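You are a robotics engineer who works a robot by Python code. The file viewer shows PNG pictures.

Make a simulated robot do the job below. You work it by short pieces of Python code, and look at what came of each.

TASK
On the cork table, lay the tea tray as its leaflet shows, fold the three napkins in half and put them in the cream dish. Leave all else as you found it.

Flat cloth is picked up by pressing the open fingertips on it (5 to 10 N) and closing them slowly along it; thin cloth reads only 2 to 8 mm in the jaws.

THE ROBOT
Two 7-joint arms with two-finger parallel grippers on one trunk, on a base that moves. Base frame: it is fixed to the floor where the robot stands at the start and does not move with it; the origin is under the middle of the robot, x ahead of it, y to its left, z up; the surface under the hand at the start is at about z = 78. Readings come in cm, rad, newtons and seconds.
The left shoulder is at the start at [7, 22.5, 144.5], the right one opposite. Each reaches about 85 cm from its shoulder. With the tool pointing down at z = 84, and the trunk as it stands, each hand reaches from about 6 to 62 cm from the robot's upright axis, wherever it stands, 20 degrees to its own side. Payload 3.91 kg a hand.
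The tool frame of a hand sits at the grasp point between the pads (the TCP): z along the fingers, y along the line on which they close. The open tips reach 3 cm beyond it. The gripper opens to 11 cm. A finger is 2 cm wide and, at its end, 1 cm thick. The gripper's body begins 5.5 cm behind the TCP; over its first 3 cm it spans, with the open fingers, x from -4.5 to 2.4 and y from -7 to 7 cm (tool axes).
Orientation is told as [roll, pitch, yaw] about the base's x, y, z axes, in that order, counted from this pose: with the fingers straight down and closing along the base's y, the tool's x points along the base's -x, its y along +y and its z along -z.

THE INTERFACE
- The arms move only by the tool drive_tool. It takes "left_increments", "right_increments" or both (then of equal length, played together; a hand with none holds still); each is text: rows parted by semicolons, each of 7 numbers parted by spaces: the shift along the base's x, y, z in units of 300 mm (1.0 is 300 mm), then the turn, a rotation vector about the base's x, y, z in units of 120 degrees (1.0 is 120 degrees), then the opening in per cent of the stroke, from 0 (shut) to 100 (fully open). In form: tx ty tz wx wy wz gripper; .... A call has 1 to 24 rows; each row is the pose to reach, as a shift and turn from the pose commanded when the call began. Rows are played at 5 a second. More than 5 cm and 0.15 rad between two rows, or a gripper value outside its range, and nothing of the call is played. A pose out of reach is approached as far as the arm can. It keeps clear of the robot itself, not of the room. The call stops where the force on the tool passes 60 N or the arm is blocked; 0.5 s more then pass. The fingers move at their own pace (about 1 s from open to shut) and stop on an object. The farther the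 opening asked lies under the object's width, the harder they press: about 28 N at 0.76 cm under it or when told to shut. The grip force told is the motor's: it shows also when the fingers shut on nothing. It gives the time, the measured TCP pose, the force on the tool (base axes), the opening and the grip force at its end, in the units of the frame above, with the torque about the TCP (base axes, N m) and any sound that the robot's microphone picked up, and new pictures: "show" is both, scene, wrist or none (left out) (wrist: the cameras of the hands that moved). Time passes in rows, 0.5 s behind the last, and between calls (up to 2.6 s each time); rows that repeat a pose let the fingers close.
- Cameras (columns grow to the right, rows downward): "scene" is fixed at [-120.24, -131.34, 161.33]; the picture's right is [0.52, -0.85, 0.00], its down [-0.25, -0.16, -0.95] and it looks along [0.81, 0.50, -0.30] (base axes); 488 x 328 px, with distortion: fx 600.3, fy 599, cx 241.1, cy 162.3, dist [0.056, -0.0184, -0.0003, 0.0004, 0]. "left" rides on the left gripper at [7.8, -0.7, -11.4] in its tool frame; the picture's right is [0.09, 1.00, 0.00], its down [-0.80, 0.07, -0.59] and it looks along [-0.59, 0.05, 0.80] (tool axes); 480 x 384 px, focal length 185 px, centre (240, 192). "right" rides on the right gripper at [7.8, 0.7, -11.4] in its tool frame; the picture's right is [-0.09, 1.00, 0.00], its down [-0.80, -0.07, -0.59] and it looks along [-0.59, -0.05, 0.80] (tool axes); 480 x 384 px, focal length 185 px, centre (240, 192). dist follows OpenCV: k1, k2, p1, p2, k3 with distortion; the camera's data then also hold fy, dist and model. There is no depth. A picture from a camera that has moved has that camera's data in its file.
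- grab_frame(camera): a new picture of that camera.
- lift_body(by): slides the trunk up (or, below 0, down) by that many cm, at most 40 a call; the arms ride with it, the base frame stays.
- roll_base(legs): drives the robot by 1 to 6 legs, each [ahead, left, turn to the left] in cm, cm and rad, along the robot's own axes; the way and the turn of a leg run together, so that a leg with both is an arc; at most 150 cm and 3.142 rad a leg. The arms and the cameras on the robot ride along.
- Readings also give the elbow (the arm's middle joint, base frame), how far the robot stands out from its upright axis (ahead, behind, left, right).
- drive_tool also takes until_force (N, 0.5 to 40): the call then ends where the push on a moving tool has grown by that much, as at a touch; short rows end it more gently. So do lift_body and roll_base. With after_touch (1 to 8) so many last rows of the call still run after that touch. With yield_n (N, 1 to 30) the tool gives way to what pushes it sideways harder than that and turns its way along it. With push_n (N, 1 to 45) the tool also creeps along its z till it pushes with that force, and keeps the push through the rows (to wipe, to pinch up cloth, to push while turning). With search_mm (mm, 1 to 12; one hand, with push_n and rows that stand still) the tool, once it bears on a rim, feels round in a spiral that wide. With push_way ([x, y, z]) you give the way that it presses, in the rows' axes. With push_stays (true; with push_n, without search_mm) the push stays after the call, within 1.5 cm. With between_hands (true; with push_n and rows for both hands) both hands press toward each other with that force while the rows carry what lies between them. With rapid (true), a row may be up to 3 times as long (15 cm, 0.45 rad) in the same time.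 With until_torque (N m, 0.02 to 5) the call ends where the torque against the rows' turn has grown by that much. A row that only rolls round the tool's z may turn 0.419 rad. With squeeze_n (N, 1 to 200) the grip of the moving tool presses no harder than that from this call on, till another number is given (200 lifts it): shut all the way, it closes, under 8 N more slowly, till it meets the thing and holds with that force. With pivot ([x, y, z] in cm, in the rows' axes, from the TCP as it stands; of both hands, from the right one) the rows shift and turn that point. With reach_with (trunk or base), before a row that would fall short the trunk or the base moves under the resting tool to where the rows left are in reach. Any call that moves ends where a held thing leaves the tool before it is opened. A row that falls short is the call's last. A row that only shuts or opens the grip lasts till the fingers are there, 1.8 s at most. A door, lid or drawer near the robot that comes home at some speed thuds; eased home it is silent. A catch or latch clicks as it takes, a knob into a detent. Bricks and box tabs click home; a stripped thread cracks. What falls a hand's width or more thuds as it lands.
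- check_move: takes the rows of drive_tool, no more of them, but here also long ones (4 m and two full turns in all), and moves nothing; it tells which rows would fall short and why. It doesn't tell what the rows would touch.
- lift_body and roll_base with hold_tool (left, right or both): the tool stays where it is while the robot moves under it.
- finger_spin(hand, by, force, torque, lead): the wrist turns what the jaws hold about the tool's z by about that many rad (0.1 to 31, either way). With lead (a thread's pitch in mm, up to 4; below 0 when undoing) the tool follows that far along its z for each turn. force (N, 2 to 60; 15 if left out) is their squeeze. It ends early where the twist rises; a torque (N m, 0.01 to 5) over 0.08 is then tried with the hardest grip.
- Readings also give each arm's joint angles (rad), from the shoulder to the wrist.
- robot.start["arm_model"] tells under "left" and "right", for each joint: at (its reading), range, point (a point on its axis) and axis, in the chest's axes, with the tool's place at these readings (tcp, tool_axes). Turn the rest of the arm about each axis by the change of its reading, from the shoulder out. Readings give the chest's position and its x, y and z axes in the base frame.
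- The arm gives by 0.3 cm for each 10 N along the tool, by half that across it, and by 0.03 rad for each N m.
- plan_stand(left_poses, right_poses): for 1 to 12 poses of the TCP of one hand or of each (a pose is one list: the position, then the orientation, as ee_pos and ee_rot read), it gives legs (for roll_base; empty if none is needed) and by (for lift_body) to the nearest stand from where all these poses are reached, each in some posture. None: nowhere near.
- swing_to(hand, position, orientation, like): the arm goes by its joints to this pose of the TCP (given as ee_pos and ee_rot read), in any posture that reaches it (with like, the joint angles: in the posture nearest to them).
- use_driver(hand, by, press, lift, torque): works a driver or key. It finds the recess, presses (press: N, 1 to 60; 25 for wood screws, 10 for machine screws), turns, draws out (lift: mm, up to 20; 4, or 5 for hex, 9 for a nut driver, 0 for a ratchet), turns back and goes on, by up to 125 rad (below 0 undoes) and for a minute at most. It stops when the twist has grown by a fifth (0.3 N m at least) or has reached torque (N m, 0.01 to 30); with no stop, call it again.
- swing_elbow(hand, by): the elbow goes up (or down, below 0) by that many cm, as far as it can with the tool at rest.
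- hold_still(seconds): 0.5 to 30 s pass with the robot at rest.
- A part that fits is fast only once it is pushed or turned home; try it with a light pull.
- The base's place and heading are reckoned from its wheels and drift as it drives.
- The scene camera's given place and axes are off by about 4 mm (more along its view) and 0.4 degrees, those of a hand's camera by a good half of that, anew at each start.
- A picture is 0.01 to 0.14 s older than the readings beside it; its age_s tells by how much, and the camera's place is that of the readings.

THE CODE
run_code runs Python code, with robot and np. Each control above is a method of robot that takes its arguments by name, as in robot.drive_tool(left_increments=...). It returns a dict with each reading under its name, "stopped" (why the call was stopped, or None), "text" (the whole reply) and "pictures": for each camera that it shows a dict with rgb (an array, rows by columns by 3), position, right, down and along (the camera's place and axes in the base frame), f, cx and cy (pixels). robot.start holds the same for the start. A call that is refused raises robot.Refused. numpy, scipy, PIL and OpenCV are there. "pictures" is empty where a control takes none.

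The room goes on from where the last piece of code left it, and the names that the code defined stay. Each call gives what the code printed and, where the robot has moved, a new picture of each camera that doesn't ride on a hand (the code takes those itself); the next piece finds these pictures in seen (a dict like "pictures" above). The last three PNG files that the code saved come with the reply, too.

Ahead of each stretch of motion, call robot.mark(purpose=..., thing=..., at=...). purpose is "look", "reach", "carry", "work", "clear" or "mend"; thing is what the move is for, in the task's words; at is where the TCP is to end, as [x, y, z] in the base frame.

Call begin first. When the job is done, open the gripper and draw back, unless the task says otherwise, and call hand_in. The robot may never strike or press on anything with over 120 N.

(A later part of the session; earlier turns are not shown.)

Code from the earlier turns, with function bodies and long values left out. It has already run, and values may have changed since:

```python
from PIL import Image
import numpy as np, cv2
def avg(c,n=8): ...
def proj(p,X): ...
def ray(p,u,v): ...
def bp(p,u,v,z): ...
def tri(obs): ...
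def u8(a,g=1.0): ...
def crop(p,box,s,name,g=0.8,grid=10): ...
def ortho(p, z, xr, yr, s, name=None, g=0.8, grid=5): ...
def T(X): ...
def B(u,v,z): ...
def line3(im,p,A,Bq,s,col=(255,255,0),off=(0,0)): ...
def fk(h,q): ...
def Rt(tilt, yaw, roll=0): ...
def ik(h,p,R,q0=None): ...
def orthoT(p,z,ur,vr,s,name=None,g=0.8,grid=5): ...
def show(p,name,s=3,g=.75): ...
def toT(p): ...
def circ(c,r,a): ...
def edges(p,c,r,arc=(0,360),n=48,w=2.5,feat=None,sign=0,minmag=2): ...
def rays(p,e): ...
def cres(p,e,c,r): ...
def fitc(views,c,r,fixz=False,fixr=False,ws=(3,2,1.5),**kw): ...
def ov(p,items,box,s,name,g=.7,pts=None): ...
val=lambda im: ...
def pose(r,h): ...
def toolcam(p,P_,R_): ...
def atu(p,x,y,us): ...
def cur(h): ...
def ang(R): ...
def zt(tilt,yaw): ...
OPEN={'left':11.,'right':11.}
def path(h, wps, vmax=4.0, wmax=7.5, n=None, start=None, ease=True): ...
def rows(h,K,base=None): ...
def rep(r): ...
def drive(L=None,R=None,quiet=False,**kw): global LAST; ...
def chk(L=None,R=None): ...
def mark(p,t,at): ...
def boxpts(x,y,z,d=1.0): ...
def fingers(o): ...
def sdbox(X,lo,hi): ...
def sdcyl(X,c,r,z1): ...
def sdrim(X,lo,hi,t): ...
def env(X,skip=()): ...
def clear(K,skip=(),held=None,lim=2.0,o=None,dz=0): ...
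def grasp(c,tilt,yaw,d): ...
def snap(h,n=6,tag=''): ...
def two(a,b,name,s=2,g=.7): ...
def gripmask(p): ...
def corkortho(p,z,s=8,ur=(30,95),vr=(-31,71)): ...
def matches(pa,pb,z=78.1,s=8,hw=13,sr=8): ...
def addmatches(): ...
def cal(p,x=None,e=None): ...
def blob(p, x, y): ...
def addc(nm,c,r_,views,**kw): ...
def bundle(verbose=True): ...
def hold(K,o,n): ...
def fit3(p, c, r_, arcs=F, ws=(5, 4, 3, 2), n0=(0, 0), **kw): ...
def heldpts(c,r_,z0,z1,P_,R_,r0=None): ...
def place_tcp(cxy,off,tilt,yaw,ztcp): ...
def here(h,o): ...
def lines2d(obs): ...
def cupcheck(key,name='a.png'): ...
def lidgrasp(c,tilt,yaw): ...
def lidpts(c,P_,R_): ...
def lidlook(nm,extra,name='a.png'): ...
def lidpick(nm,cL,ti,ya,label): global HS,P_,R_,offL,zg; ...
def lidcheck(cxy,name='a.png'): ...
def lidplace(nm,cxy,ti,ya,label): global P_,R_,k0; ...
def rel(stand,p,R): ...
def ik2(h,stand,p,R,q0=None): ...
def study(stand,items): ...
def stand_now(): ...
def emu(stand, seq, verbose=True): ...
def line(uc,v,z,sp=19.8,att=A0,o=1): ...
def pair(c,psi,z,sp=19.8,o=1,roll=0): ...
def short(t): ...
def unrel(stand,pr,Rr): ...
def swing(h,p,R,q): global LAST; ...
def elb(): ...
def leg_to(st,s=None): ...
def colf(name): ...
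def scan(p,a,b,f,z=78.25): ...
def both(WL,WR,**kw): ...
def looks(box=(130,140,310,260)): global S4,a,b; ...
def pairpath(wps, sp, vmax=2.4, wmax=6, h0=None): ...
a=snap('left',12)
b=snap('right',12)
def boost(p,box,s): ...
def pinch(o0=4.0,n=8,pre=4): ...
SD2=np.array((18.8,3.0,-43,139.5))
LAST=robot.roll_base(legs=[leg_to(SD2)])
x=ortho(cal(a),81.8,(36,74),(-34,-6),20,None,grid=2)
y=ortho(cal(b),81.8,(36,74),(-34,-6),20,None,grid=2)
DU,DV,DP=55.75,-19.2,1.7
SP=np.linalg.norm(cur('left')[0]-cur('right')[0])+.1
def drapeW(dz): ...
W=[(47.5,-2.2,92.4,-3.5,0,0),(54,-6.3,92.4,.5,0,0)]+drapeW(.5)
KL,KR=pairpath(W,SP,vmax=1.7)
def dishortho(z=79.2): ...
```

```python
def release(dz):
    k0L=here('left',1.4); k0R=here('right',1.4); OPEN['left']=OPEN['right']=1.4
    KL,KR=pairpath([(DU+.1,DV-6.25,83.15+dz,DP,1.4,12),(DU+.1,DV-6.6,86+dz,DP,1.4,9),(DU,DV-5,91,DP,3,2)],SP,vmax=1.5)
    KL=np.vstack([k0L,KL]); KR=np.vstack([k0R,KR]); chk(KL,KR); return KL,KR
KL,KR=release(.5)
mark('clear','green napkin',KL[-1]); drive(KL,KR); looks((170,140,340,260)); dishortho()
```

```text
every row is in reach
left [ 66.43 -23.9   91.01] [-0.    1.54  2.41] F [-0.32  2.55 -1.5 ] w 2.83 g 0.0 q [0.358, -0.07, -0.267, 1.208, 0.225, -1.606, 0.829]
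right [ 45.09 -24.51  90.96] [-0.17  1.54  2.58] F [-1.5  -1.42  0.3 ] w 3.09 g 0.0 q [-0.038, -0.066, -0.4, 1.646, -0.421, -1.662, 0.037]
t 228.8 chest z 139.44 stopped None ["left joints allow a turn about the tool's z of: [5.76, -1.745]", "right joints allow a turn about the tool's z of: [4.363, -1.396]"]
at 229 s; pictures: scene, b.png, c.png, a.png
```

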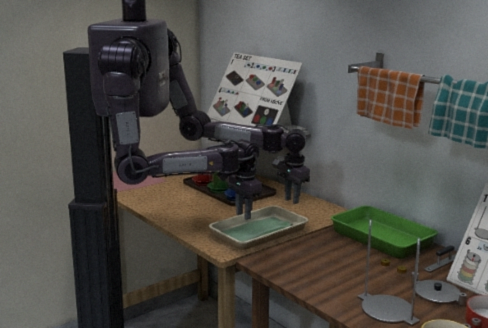

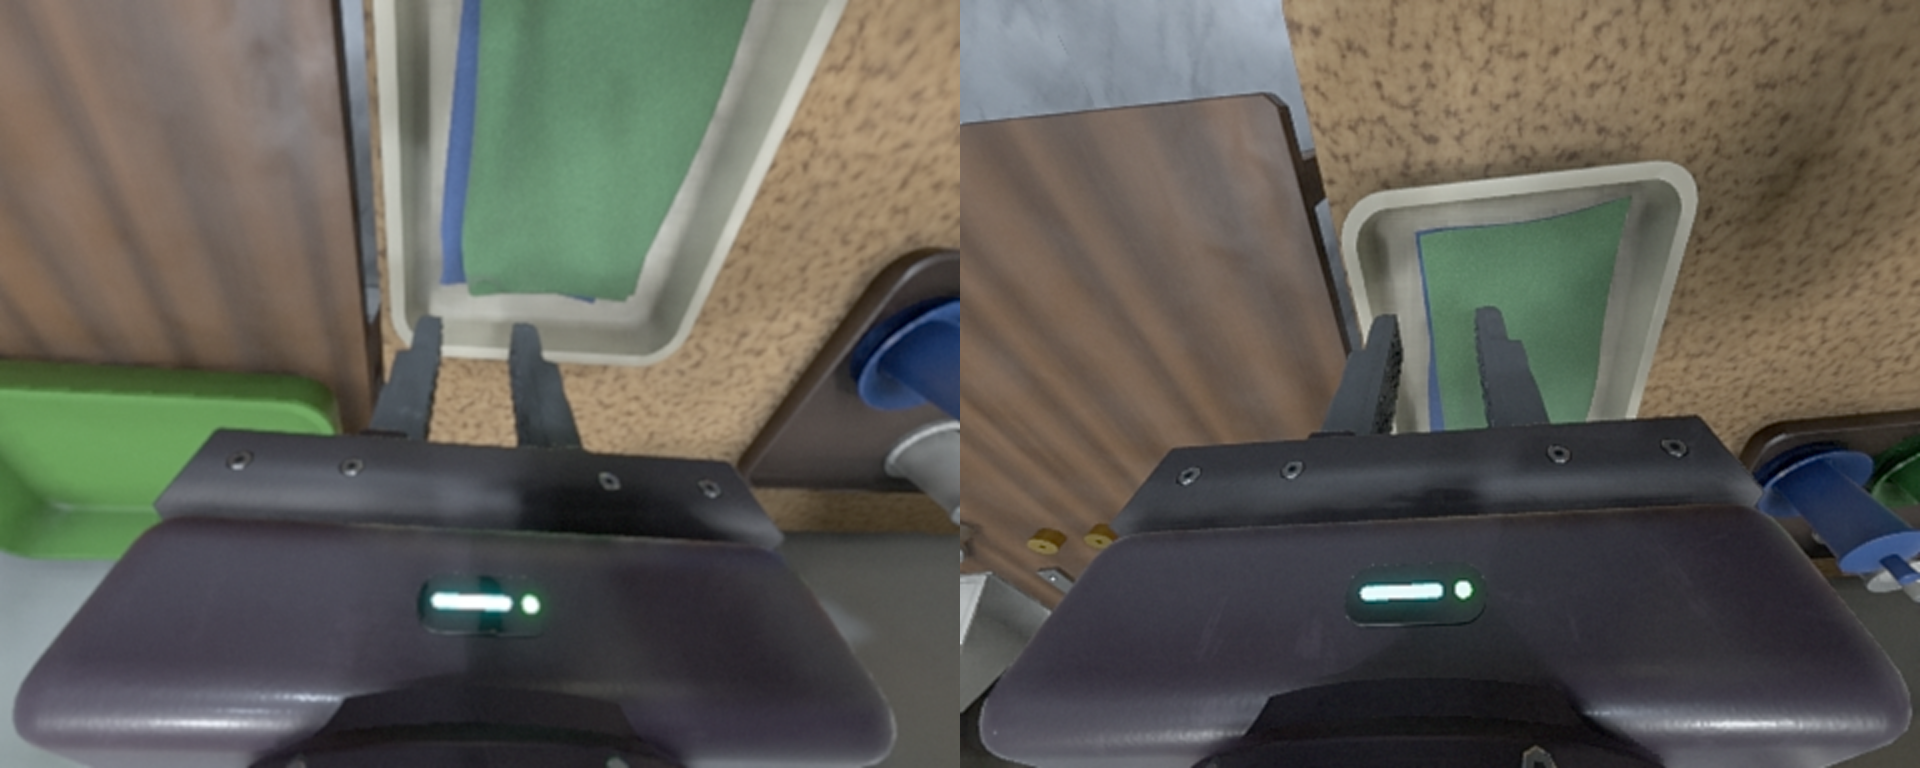

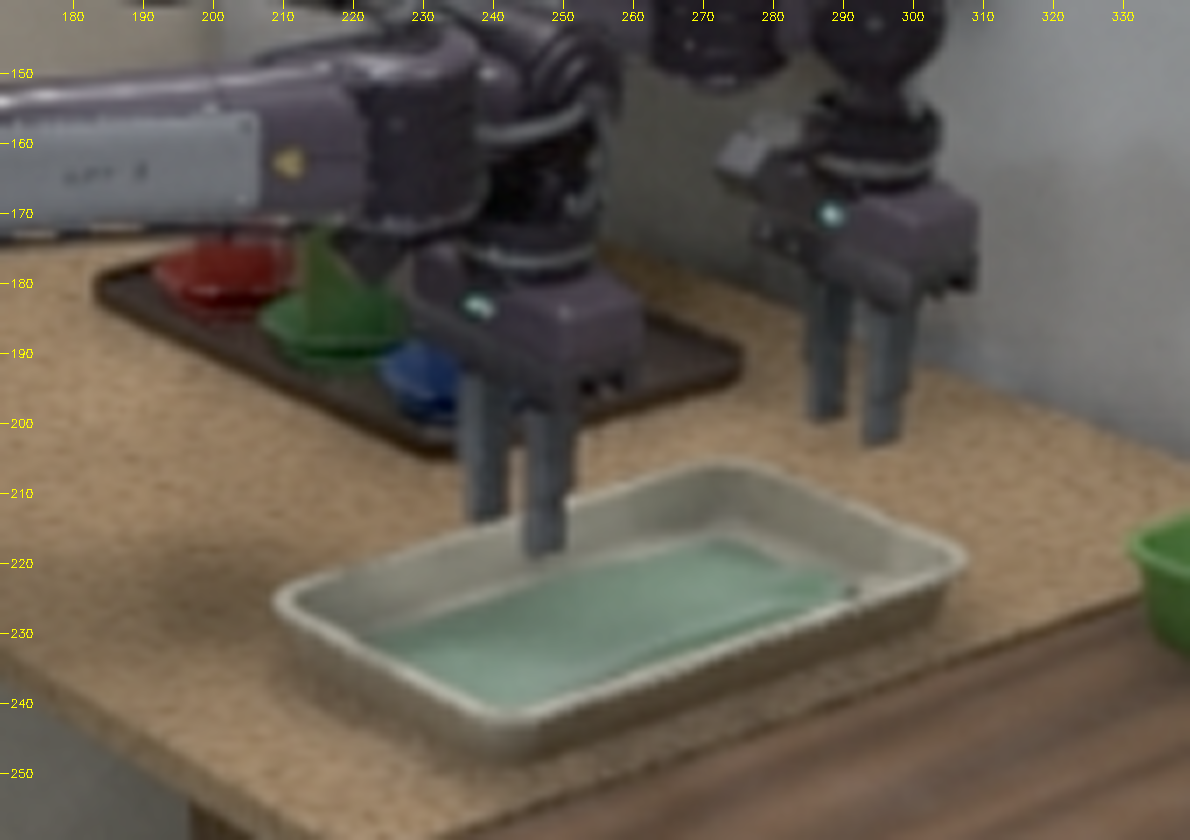

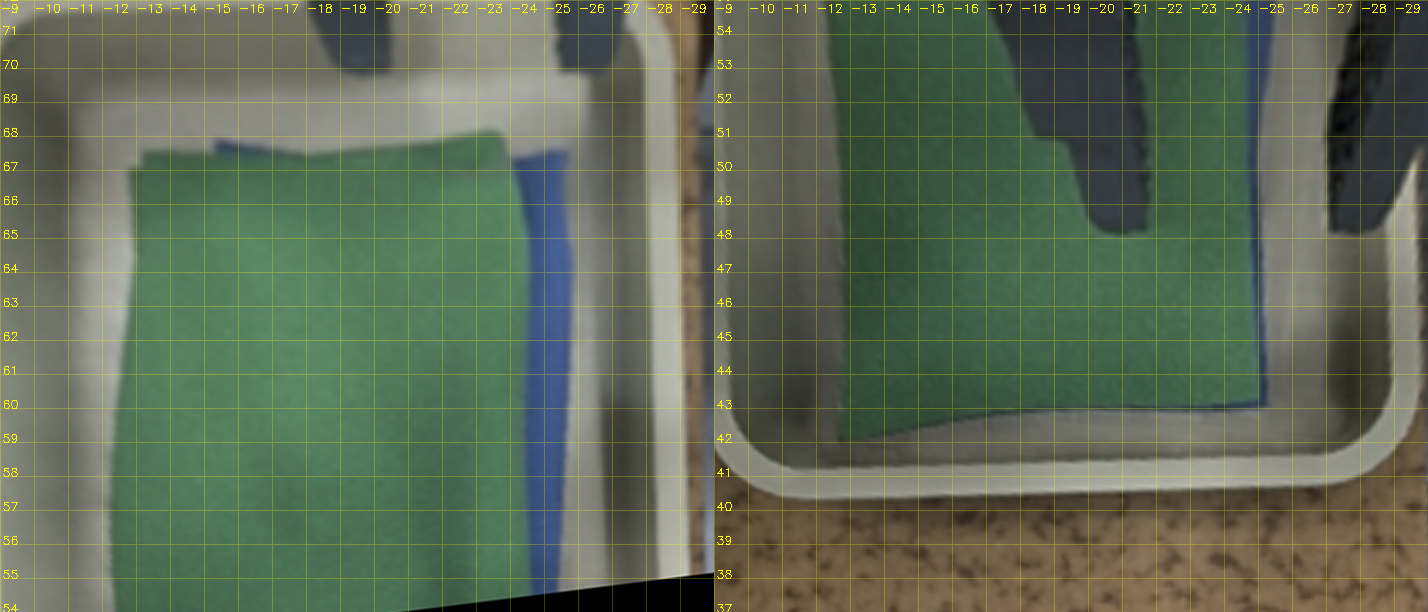

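```python
def pair(c,psi,z,sp=20.6,o=1,roll=0,tilt=0):
    d=np.array([np.cos(np.radians(psi)),np.sin(np.radians(psi))])*sp/2
    return ((c[0]+d[0],c[1]+d[1],z),(tilt,psi,roll),(c[0]-d[0],c[1]-d[1],z),(tilt,psi,roll),o)
SDn=stand_now(); print(SDn)
for SR in[(17,30,15,139.5),(17,32,8,139.5),(19,30,20,139.5)]:
    pr,Rr=rel(SDn,(46.5,-3,91),Rt(0,12)); cm,Rm=unrel(SR,pr,Rr); pm=ang(Rm)[1]; print('mid',cm,pm)
    s=[pair(cm,pm,91,o=4),pair((45.6,56.5),90,89,o=4,tilt=5),pair((45.6,57.2),90,81.1,o=4,tilt=5),pair((45.6,56.5),90,92.4,tilt=5),pair(cm,pm,92.4)]
    emu(SR,s); study(SR,[('mid',s[0][0],s[0][2],s[0][1]),('red',s[2][0],s[2][2],s[2][1]),('redup',s[3][0],s[3][2],s[3][1])])
```

```text
[ 18.67   4.23 -43.2  139.44]
mid [37.81 49.84 91.06] 70.2037010594485
(17, 30, 15, 139.5) every row is in reach
stand (17, 30, 15, 139.5)
  mid      L 0.0 [-0.46  0.01 -0.03  2.04  0.04 -1.58  0.95] [  6.34  50.88 111.73] | R 0.4 [-0.12  0.24 -1.12  1.88 -0.01 -1.6   0.18] [ 28.14   4.22 110.07]
  red      L 0.0 [-0.21  0.08  0.06  1.56 -0.04 -1.32  1.31] [ 12.68  54.93 109.88] | R 0.0 [ 0.03 -0.07 -0.84  1.28 -0.05 -1.27 -0.42] [ 30.39  14.05 109.77]
  redup    L 0.5 [-0.28  0.07  0.07  1.93  0.   -1.6   1.25] [ 10.82  53.93 110.21] | R 0.0 [-0.03 -0.03 -0.83  1.67 -0.01 -1.6  -0.47] [ 29.08  12.54 109.59]
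mid [40.07 49.16 91.06] 63.20370105944851
(17, 32, 8, 139.5) every row is in reach
stand (17, 32, 8, 139.5)
  mid      L 0.0 [-0.46  0.01 -0.03  2.04  0.04 -1.58  0.95] [  8.96  54.02 111.73] | R 0.4 [-0.12  0.24 -1.12  1.88 -0.01 -1.6   0.18] [ 24.92   5.06 110.07]
  red      L 0.0 [-0.33  0.05  0.15  1.64 -0.05 -1.31  1.36] [ 12.51  56.1  110.51] | R 0.0 [ 0.03 -0.09 -0.89  1.26 -0.05 -1.27 -0.49] [ 28.29  15.19 109.86]
  redup    L 0.2 [-0.39  0.03  0.16  2.01  0.02 -1.6   1.28] [ 10.8   55.05 111.02] | R 0.0 [-0.02 -0.05 -0.89  1.65 -0.01 -1.6  -0.54] [ 26.89  13.77 109.64]
mid [38.   51.58 91.06] 75.20370105944849
(19, 30, 20, 139.5) every row is in reach
stand (19, 30, 20, 139.5)
  mid      L 0.0 [-0.46  0.01 -0.03  2.04  0.04 -1.58  0.95] [  6.56  49.87 111.73] | R 0.4 [-0.12  0.24 -1.12  1.88 -0.01 -1.6   0.18] [ 32.35   5.29 110.07]
  red      L 0.0 [-0.2   0.1  -0.03  1.55 -0.04 -1.32  1.31] [ 12.69  54.87 109.87] | R 0.0 [-0.03 -0.   -0.83  1.37 -0.04 -1.28 -0.35] [ 32.87  12.88 109.53]
  redup    L 0.5 [-0.27  0.09 -0.01  1.92  0.   -1.6   1.25] [ 10.83  53.89 110.2 ] | R 0.0 [-0.08  0.03 -0.83  1.75 -0.   -1.6  -0.39] [ 31.8   11.29 109.5 ]
at 229 s; pictures: scene
```

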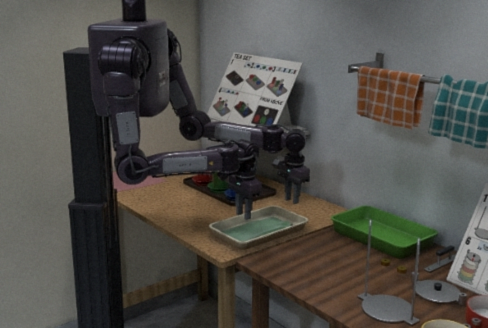

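```python
SP=20.6; MID=((44.5,-2.5),12)
KL,KR=pairpath([(50,-12,91.5,6,4,0),(*MID[0],90.5,MID[1],4,0)],SP,vmax=4); chk(KL,KR)
mark('reach','red napkin',(45.6,67,89)); drive(KL,KR); elb()
SDn=stand_now(); SR=np.array((18,31,10,139.5))
LAST=robot.roll_base(legs=[leg_to(SR)]); rep(LAST); elb()
LN3=snap('left',6); RN3=snap('right',6); LN3['use']=RN3['use']=0
two(LN3,RN3,'a.png')
x=ortho(cal(LN3),78.25,(26,66),(36,80),14,None,grid=2); y=ortho(cal(RN3),78.25,(26,66),(36,80),14,None,grid=2)
Image.fromarray(np.hstack([x,y])).save('b.png')
```

```text
every row is in reach
left [54.55 -0.23 90.53] [ 0.11 11.74 -0.4 ] F [ 0.69  1.86 -1.4 ] w 3.85 g 0.1 q [-0.534, 0.058, -0.126, 2.079, 0.342, -1.532, 0.756]
right [34.41 -4.61 90.53] [-0.   11.97 -0.52] F [-0.33 -2.26  1.8 ] w 3.9 g 0.0 q [-0.134, 0.262, -1.105, 1.904, -0.333, -1.613, 0.492]
t 230.8 chest z 139.44 stopped None ["left joints allow a turn about the tool's z of: [3.84, -2.967]", "right joints allow a turn about the tool's z of: [3.665, -4.189]"]
elbows [ 30.2   25.97 112.7 ] [  1.9  -19.58 110.2 ] [35.0, 26.0, 29.0, 35.0] stand [ 18.68   4.22 -43.2  139.44]
left [41.99 56.65 90.55] [ 0.11 66.46 -0.29] F [-0.69  1.56 -0.3 ] w 3.85 g 0.1 q [-0.532, 0.061, -0.127, 2.077, 0.342, -1.534, 0.757]
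right [33.92 37.68 90.57] [-0.   66.69 -0.4 ] F [ 1.71  0.85 -0.2 ] w 3.9 g 0.1 q [-0.138, 0.262, -1.1, 1.906, -0.333, -1.613, 0.489]
t 233.8 chest z 139.44 stopped None []
elbows [  6.42  52.07 112.6 ] [ 27.12   2.59 110.2 ] [35.0, 26.0, 29.0, 35.0] stand [ 17.4   29.95  11.57 139.44]
at 234 s; pictures: scene, a.png, b.png
```

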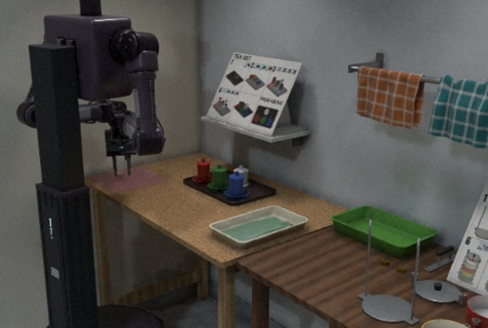

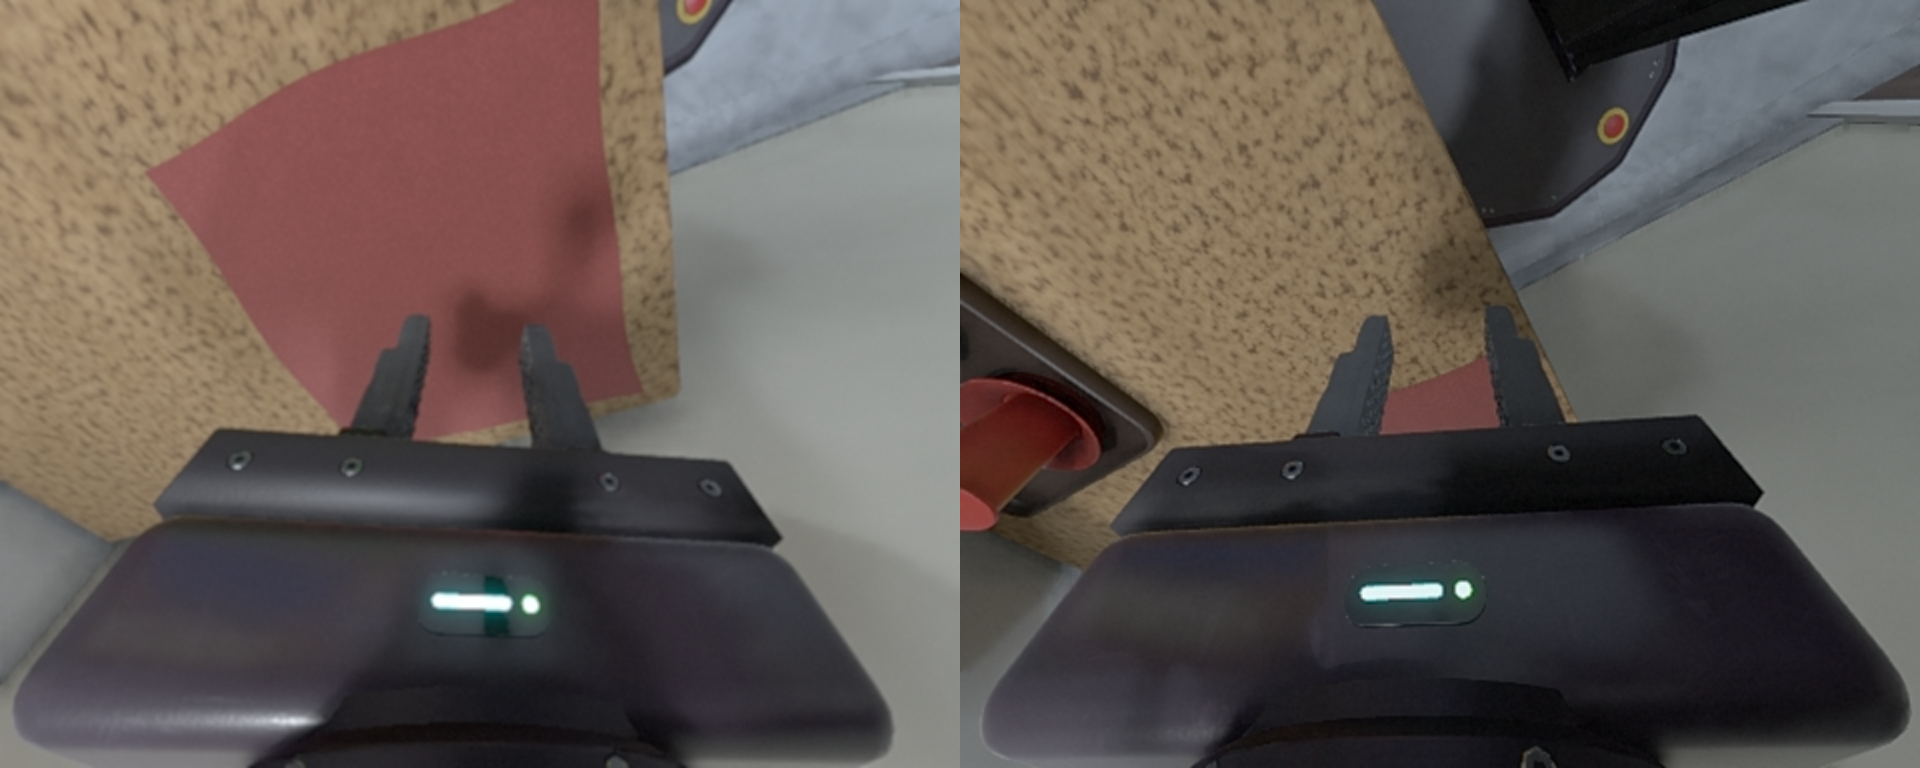

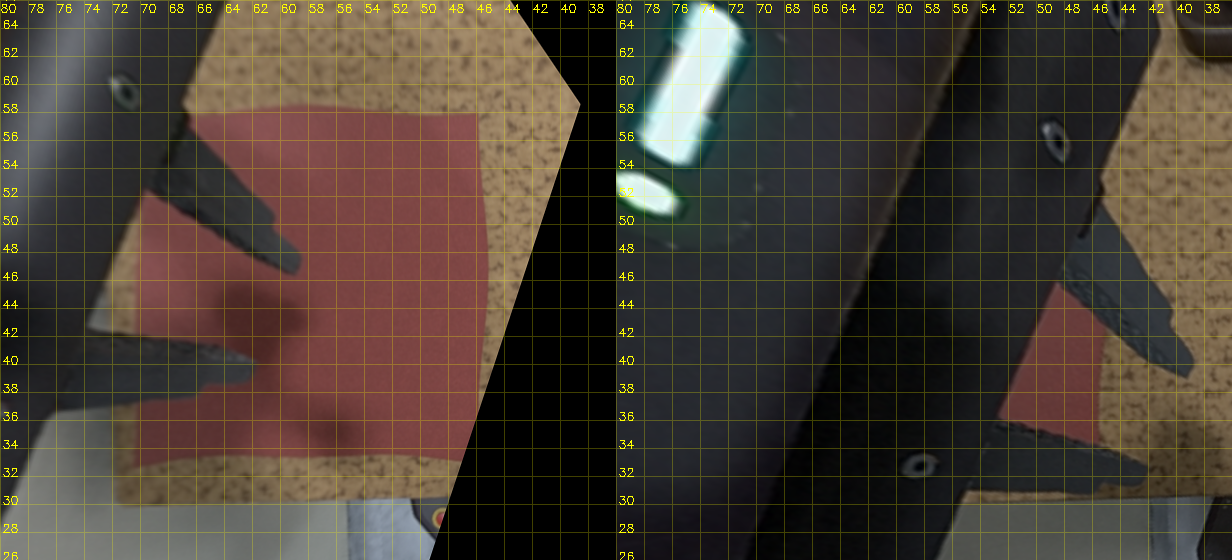

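```python
fr_=colf('red')
for v in(48.5,50,60,65): 
    x=scan(cal(LN3),(34.6,v),(31.4,v),fr_); y=scan(cal(LN3),(56.2,v),(59.6,v),fr_); print(v,x,y,(x+y)[0]/2,y[0]-x[0])
print(scan(cal(LN3),(45.4,47),(45.4,43.8),fr_),scan(cal(LN3),(45.4,69.2),(45.4,71.3),fr_))
KL,KR=both([((44.8,64,89),4,84,4),((45.4,67.2,85.5),5,90,4)],[((42.5,44.2,89),0,84,4),((45.4,47.3,85.5),0,90,4)],vmax=3); chk(KL,KR); clear(KL,lim=4)
mark('reach','red napkin',KL[-1]); drive(KL,KR); elb()
LN4=snap('left',6); RN4=snap('right',6); LN4['use']=RN4['use']=0
for p,vs in((cal(LN4),(66,67.7,69)),(cal(RN4),(46.8,47.4,49))):
    for v in vs:
        x=scan(p,(34.6,v),(31.4,v),fr_); y=scan(p,(56.2,v),(59.6,v),fr_); print(v,x,y,(x+y)[0]/2,y[0]-x[0])
print(scan(cal(RN4),(45.4,47),(45.4,43.8),fr_),scan(cal(LN4),(45.4,69.2),(45.4,71.3),fr_))
x=ortho(cal(LN4),78.25,(26,66),(36,80),14,None,grid=2); y=ortho(cal(RN4),78.25,(26,66),(36,80),14,None,grid=2)
Image.fromarray(np.hstack([x,y])).save('b.png')
```

```text
48.5 [33.29 48.5 ] [57.79 48.5 ] 45.540000000000006 24.493333333333332
50 [33.45 50.  ] [57.76 50.  ] 45.60583333333334 24.305000000000007
60 [33.43 60.  ] [58.35 60.  ] 45.89 24.92666666666667
65 [33.51 65.  ] [57.84 65.  ] 45.675 24.336666666666666
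[45.4  45.19] [45.4  70.32]
every row is in reach
8 rows; near: {('body', 'lwall'): (2.1, 7.0), ('wrist', 'lwall'): (3.5, 7.0)}
left [45.31 67.34 85.46] [ 4.93 89.95 -0.29] F [-0.29  1.92 -0.6 ] w 3.85 g 0.1 q [-0.309, -0.021, 0.122, 1.772, 0.419, -1.415, 0.831]
right [45.32 47.41 85.45] [-0.11 89.89 -0.29] F [-0.12 -1.97 -0.7 ] w 3.9 g 0.1 q [0.14, -0.089, -0.934, 1.318, -0.49, -1.457, 0.056]
t 235.8 chest z 139.44 stopped None ["left joints allow a turn about the tool's z of: [6.283, -1.396]", "right joints allow a turn about the tool's z of: [1.396, -4.712]"]
elbows [ 12.96  51.43 110.3 ] [ 33.34  14.43 110.2 ] [40.0, 26.0, 36.0, 28.0] stand [ 17.39  29.96  11.57 139.44]
66 [33.32 66.  ] [57.79 66.  ] 45.553333333333335 24.46666666666667
67.7 [33.16 67.7 ] [57.67 67.7 ] 45.416666666666664 24.513333333333335
69 [32.95 69.  ] [57.64 69.  ] 45.295833333333334 24.69833333333333
46.8 [33.05 46.8 ] [57.87 46.8 ] 45.46249999999999 24.818333333333335
47.4 [33.13 47.4 ] [57.84 47.4 ] 45.48833333333334 24.709999999999994
49 [33.32 49.  ] [57.7 49. ] 45.51083333333334 24.381666666666668
[45.4  44.92] [45.4  70.48]
at 236 s; pictures: scene, b.png
```

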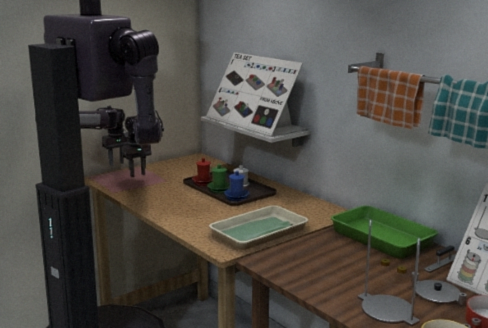

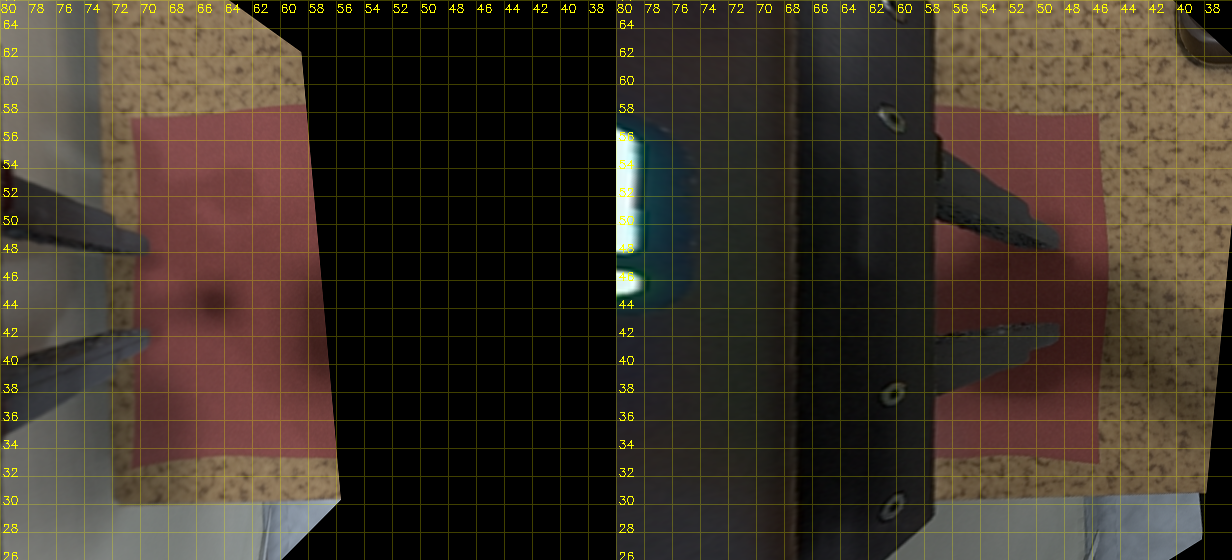

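```python
PL=np.array((45.42,68.15,81.5)); PR=np.array((45.48,47.0,81.45))
KL,KR=both([(PL,4,90.2,4)],[(PR,0,90.2,4)],vmax=1.8); chk(KL,KR)
mark('reach','red napkin',PL); drive(KL,KR); elb()
mark('work','pinch up the red napkin along its middle',PL-[0,0,.3]); pinch()
looks((60,120,240,240))
for p,vs in((cal(a),(68,)),(cal(b),(47,))):
    for v in vs: print(v,scan(p,(37,v),(32,v),fr_),scan(p,(54,v),(59,v),fr_))
```

```text
every row is in reach
left [45.49 68.1  81.54] [ 4.18 90.18  0.29] F [0.81 2.12 0.4 ] w 3.85 g 0.0 q [-0.248, -0.072, 0.199, 1.62, 0.368, -1.319, 0.801]
right [45.46 47.02 81.49] [-0.   90.3   0.17] F [-0.19 -0.07  1.1 ] w 3.9 g 0.0 q [0.182, -0.086, -0.977, 1.182, -0.454, -1.33, 0.045]
t 236.9 chest z 139.44 stopped None ["left joints allow a turn about the tool's z of: [6.109, -0.698]", "right joints allow a turn about the tool's z of: [0.873, -4.538]"]
elbows [ 14.93  50.46 109.9 ] [ 34.45  14.64 110.4 ] [41.0, 26.0, 36.0, 28.0] stand [ 17.39  29.96  11.57 139.44]
left [45.44 68.14 81.18] [ 3.78 90.35  0.4 ] F [-3.31 -0.28  9.6 ] w 0.34 g 3.4 q [-0.236, -0.08, 0.218, 1.6, 0.36, -1.314, 0.796]
right [45.53 47.12 81.1 ] [ 0.11 90.47  0.  ] F [ 1.91 -0.25  6.2 ] w 0.23 g 3.8 q [0.192, -0.091, -0.988, 1.157, -0.445, -1.311, 0.042]
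t 244.8 chest z 139.44 stopped None ["left joints allow a turn about the tool's z of: [6.109, -0.524]", "right joints allow a turn about the tool's z of: [0.698, -4.538]"]
68 [34.79 68.  ] [56.08 68.  ]
47 [34.79 47.  ] [56.38 47.  ]
at 245 s; pictures: scene, b.png, c.png
```

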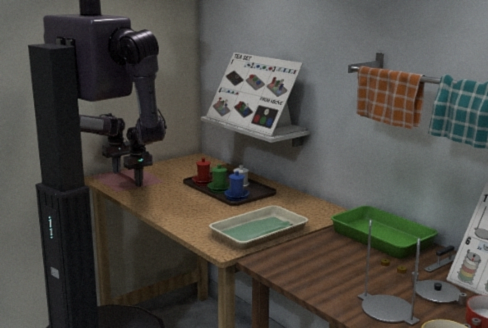

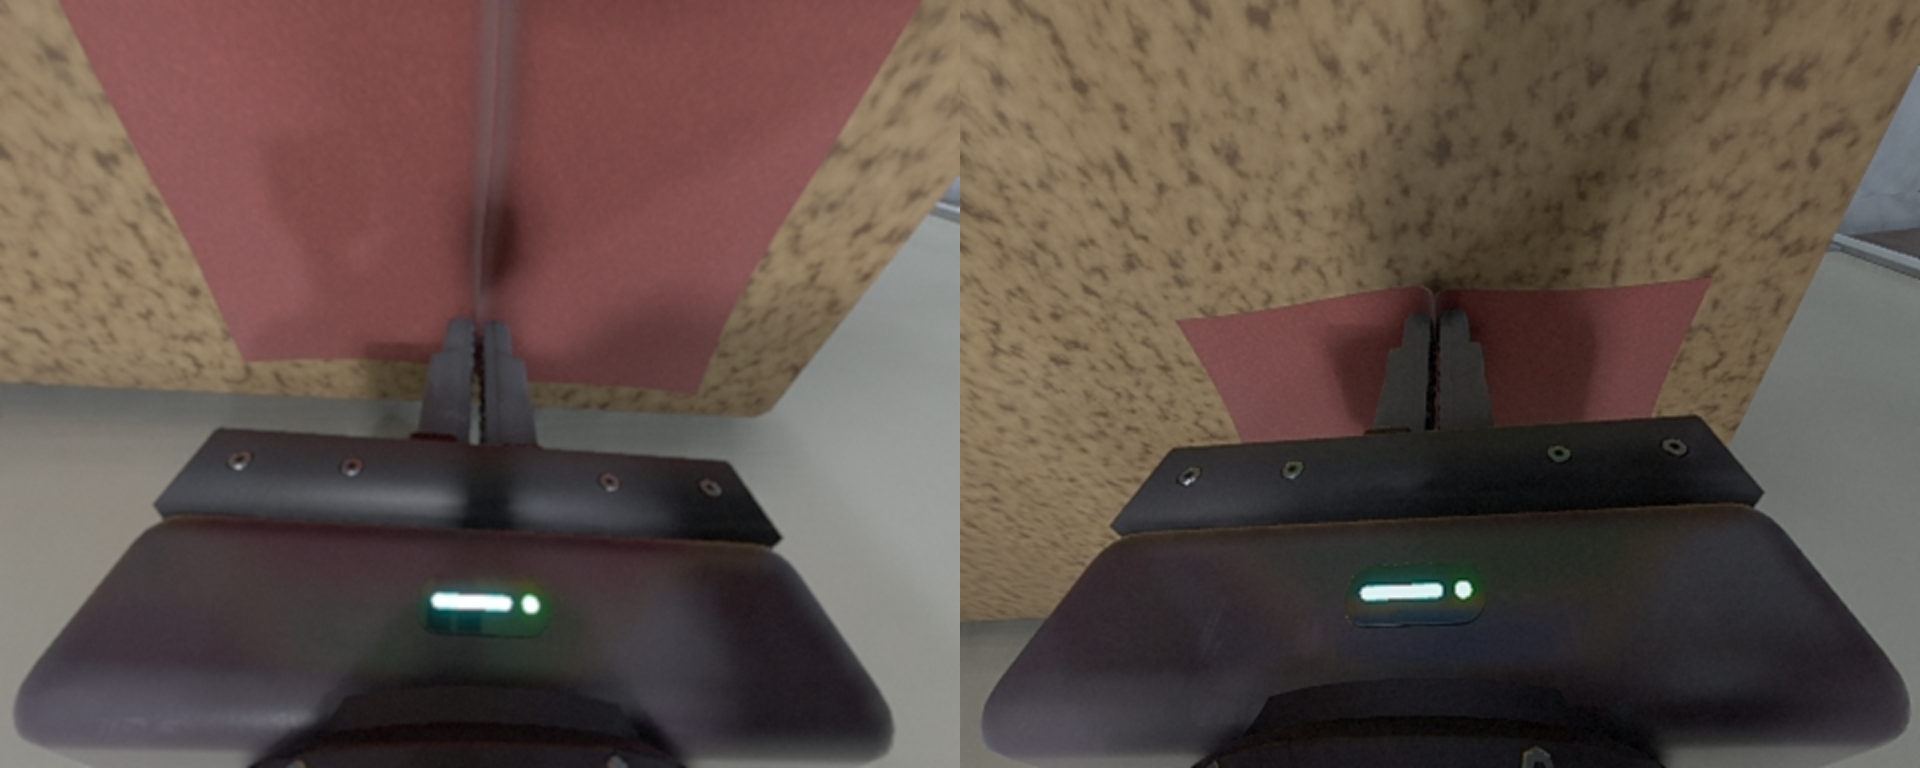

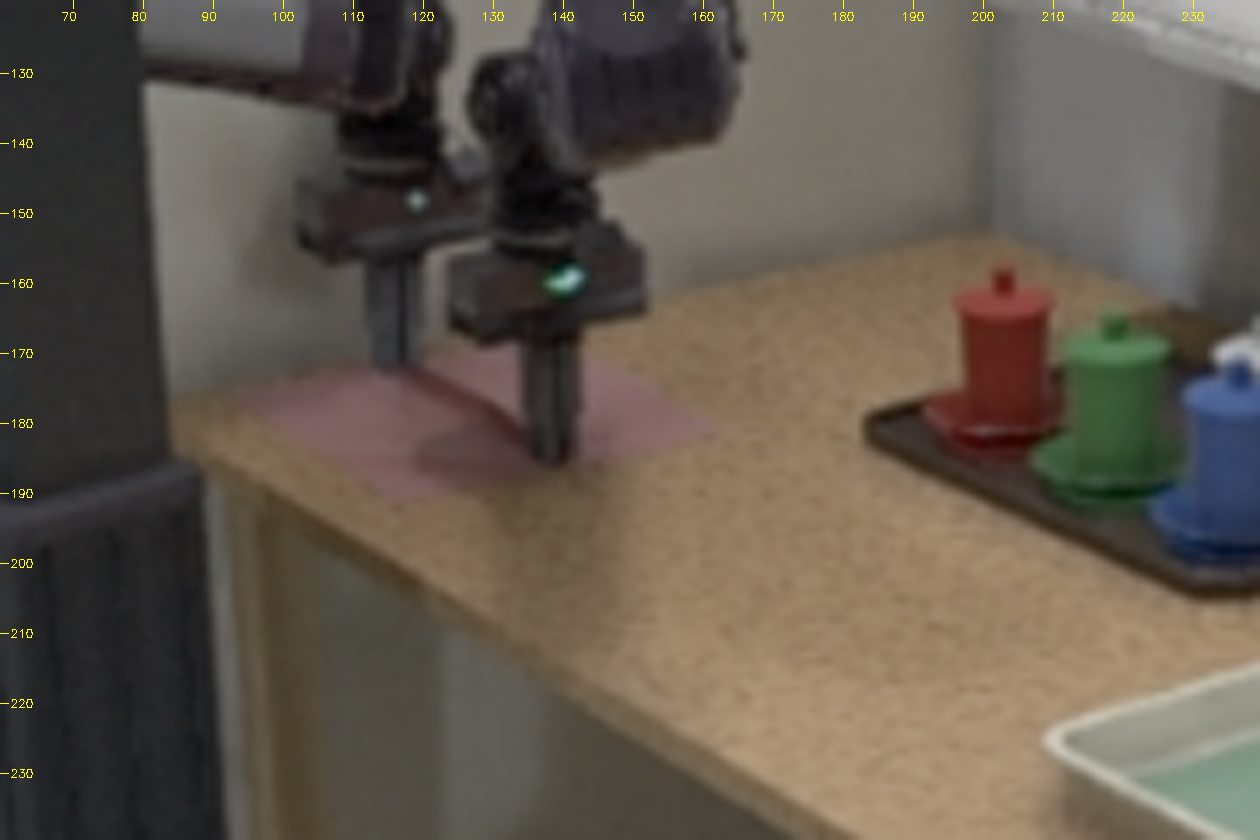

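```python
PL=cur('left')[0]; PR=cur('right')[0]
KL,KR=both([(PL+[0,-.05,2.2],4,90.2,0)],[(PR+[0,0,2.3],0,90.2,0)],vmax=1.0)
mark('work','fold the red napkin in half',PL+[0,0,11.2]); drive(KL,KR); looks((60,120,240,240))
```

```text
left [45.41 68.08 83.  ] [ 4.41 89.95 -0.11] F [-1.8   0.82 -0.3 ] w 0.21 g 28.0 q [-0.269, -0.063, 0.187, 1.677, 0.382, -1.353, 0.794]
right [45.49 47.02 83.19] [-0.   89.89  0.17] F [ 0.91 -0.73 -1.7 ] w 0.23 g 2.7 q [0.159, -0.08, -0.951, 1.25, -0.473, -1.386, 0.049]
t 246.1 chest z 139.44 stopped None ["left joints allow a turn about the tool's z of: [6.109, -0.873]", "right joints allow a turn about the tool's z of: [1.222, -4.712]"]
at 246 s; pictures: scene, b.png, c.png
```

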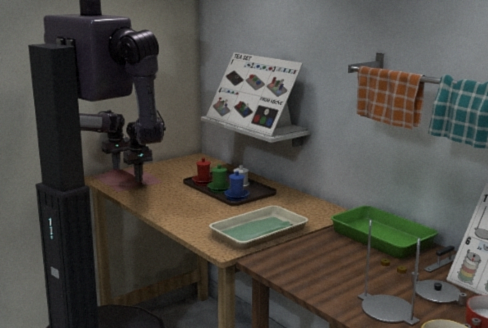

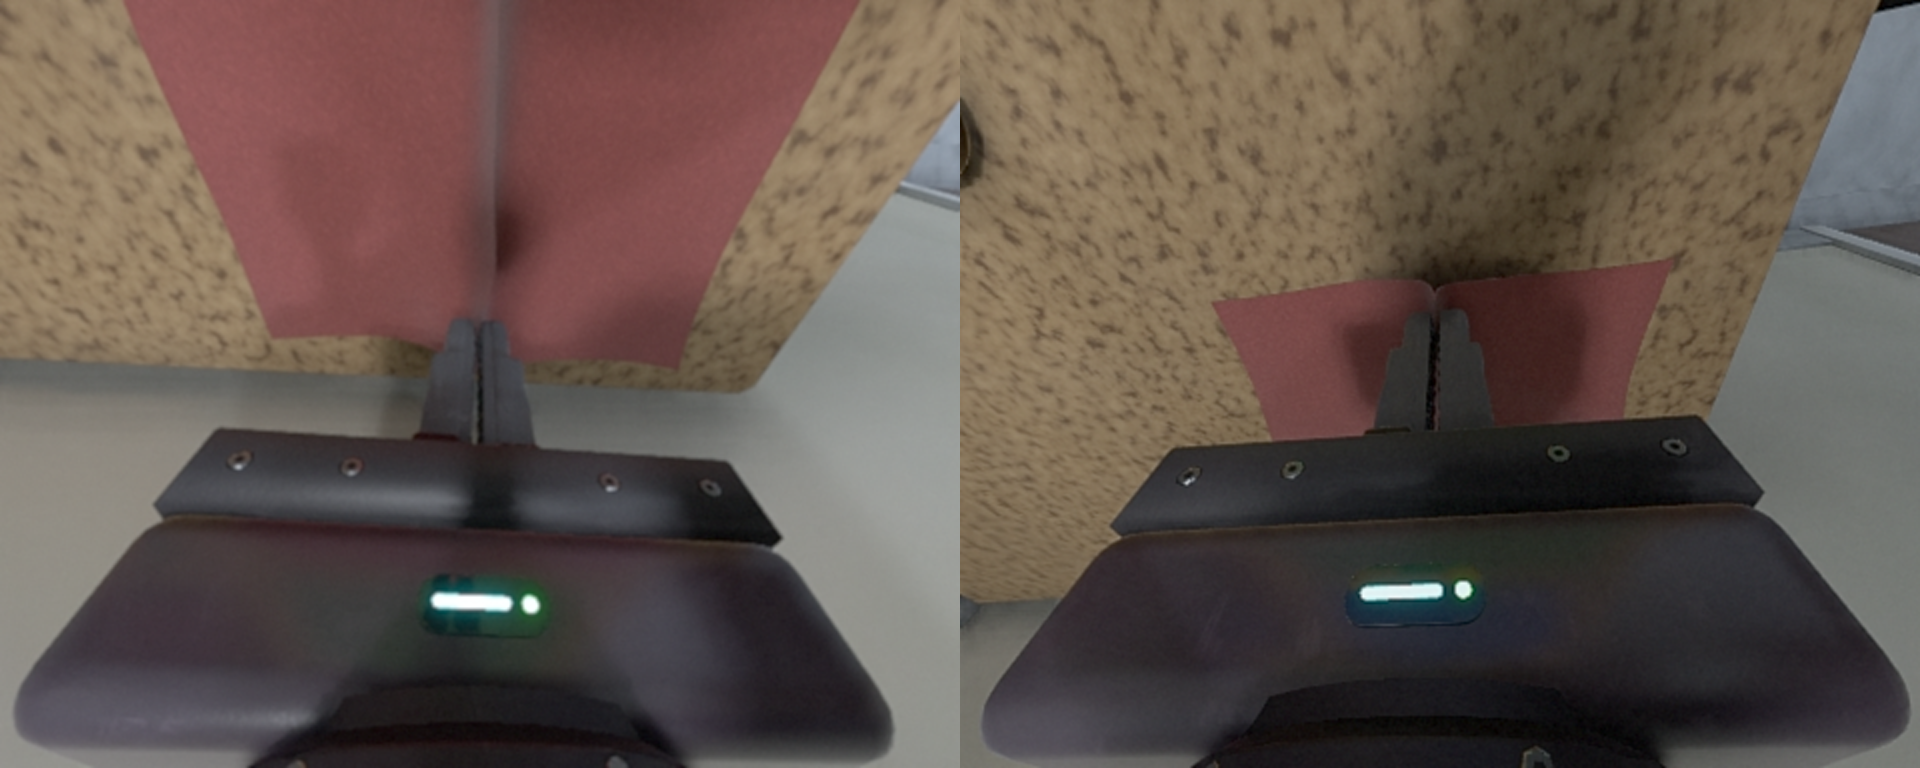

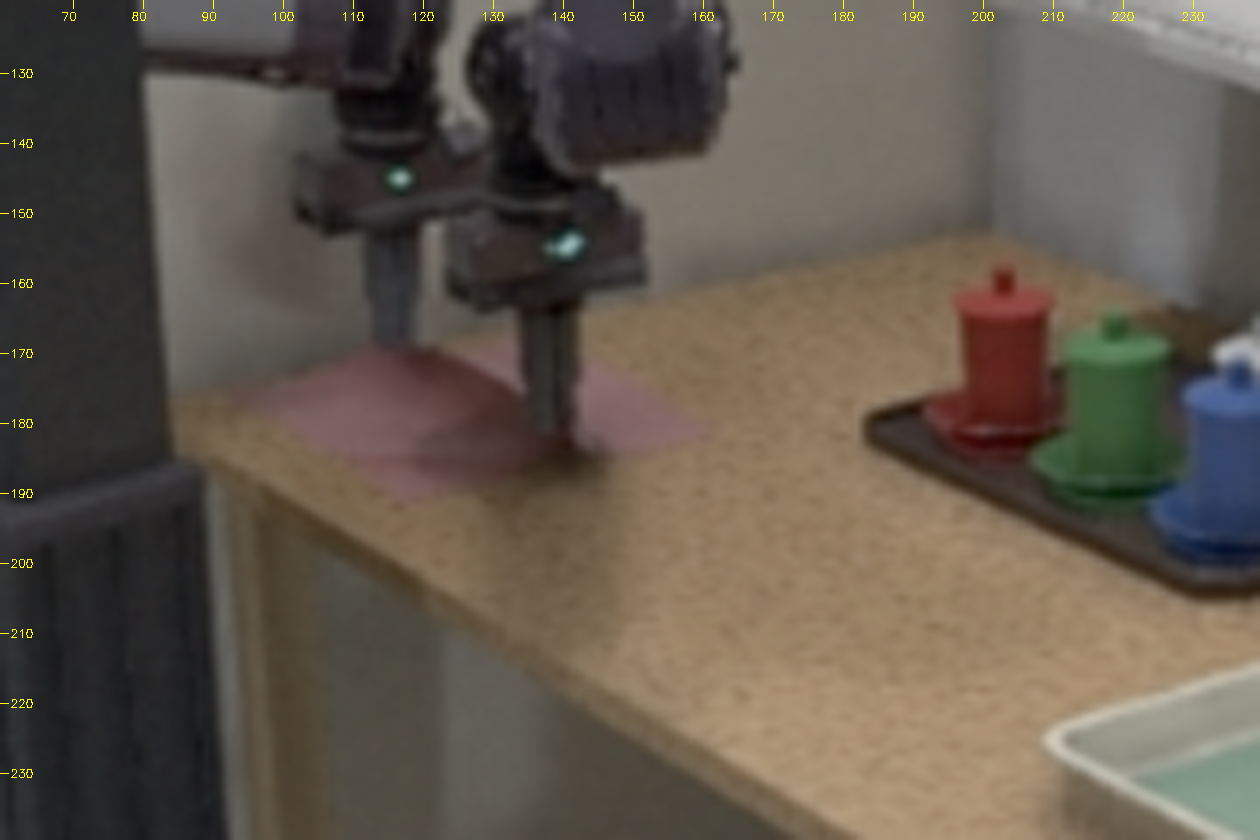

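```python
SP=np.linalg.norm((cur('left')[0]-cur('right')[0])[:2])-.05; print(SP)
def pp(W,**kw):
    KL,KR=pairpath(W,SP,**kw); KL[:,3]=4; return KL,KR
c=(cur('left')[0]+cur('right')[0])/2
KL,KR=pp([(c[0],c[1],88,90,0,0),(c[0]-.3,c[1]-.8,92.1,89,0,0),(42.5,53,92.4,80,0,0),(38.2,47.3,92.4,66.5,0,0)],vmax=2.0,wmax=4); print(len(KL)); chk(KL,KR)
mark('work','fold the red napkin in half',KL[-1]); drive(KL,KR); elb(); looks((80,110,260,240))
```

```text
21.012879670168562
13
every row is in reach
left [42.42 56.95 92.4 ] [ 3.78 66.46 -0.11] F [-0.32  0.84  0.2 ] w 0.21 g 28.1 q [-0.522, 0.202, -0.227, 2.133, 0.38, -1.553, 0.874]
right [33.96 37.7  92.35] [ 0.11 66.86  0.  ] F [ 0.48 -0.99  1.2 ] w 0.23 g 3.7 q [1.127, -0.07, -2.044, 1.857, -1.276, -0.548, 2.557]
t 251.1 chest z 139.53 stopped None ["left joints allow a turn about the tool's z of: [4.363, -2.793]", "right joints allow a turn about the tool's z of: [0.524, -2.443]"]
elbows [  6.08  56.11 113.  ] [ 54.13  18.28 125.9 ] [42.0, 26.0, 34.0, 28.0] stand [ 17.39  29.96  11.57 139.53]
at 252 s; pictures: scene, b.png, c.png
```

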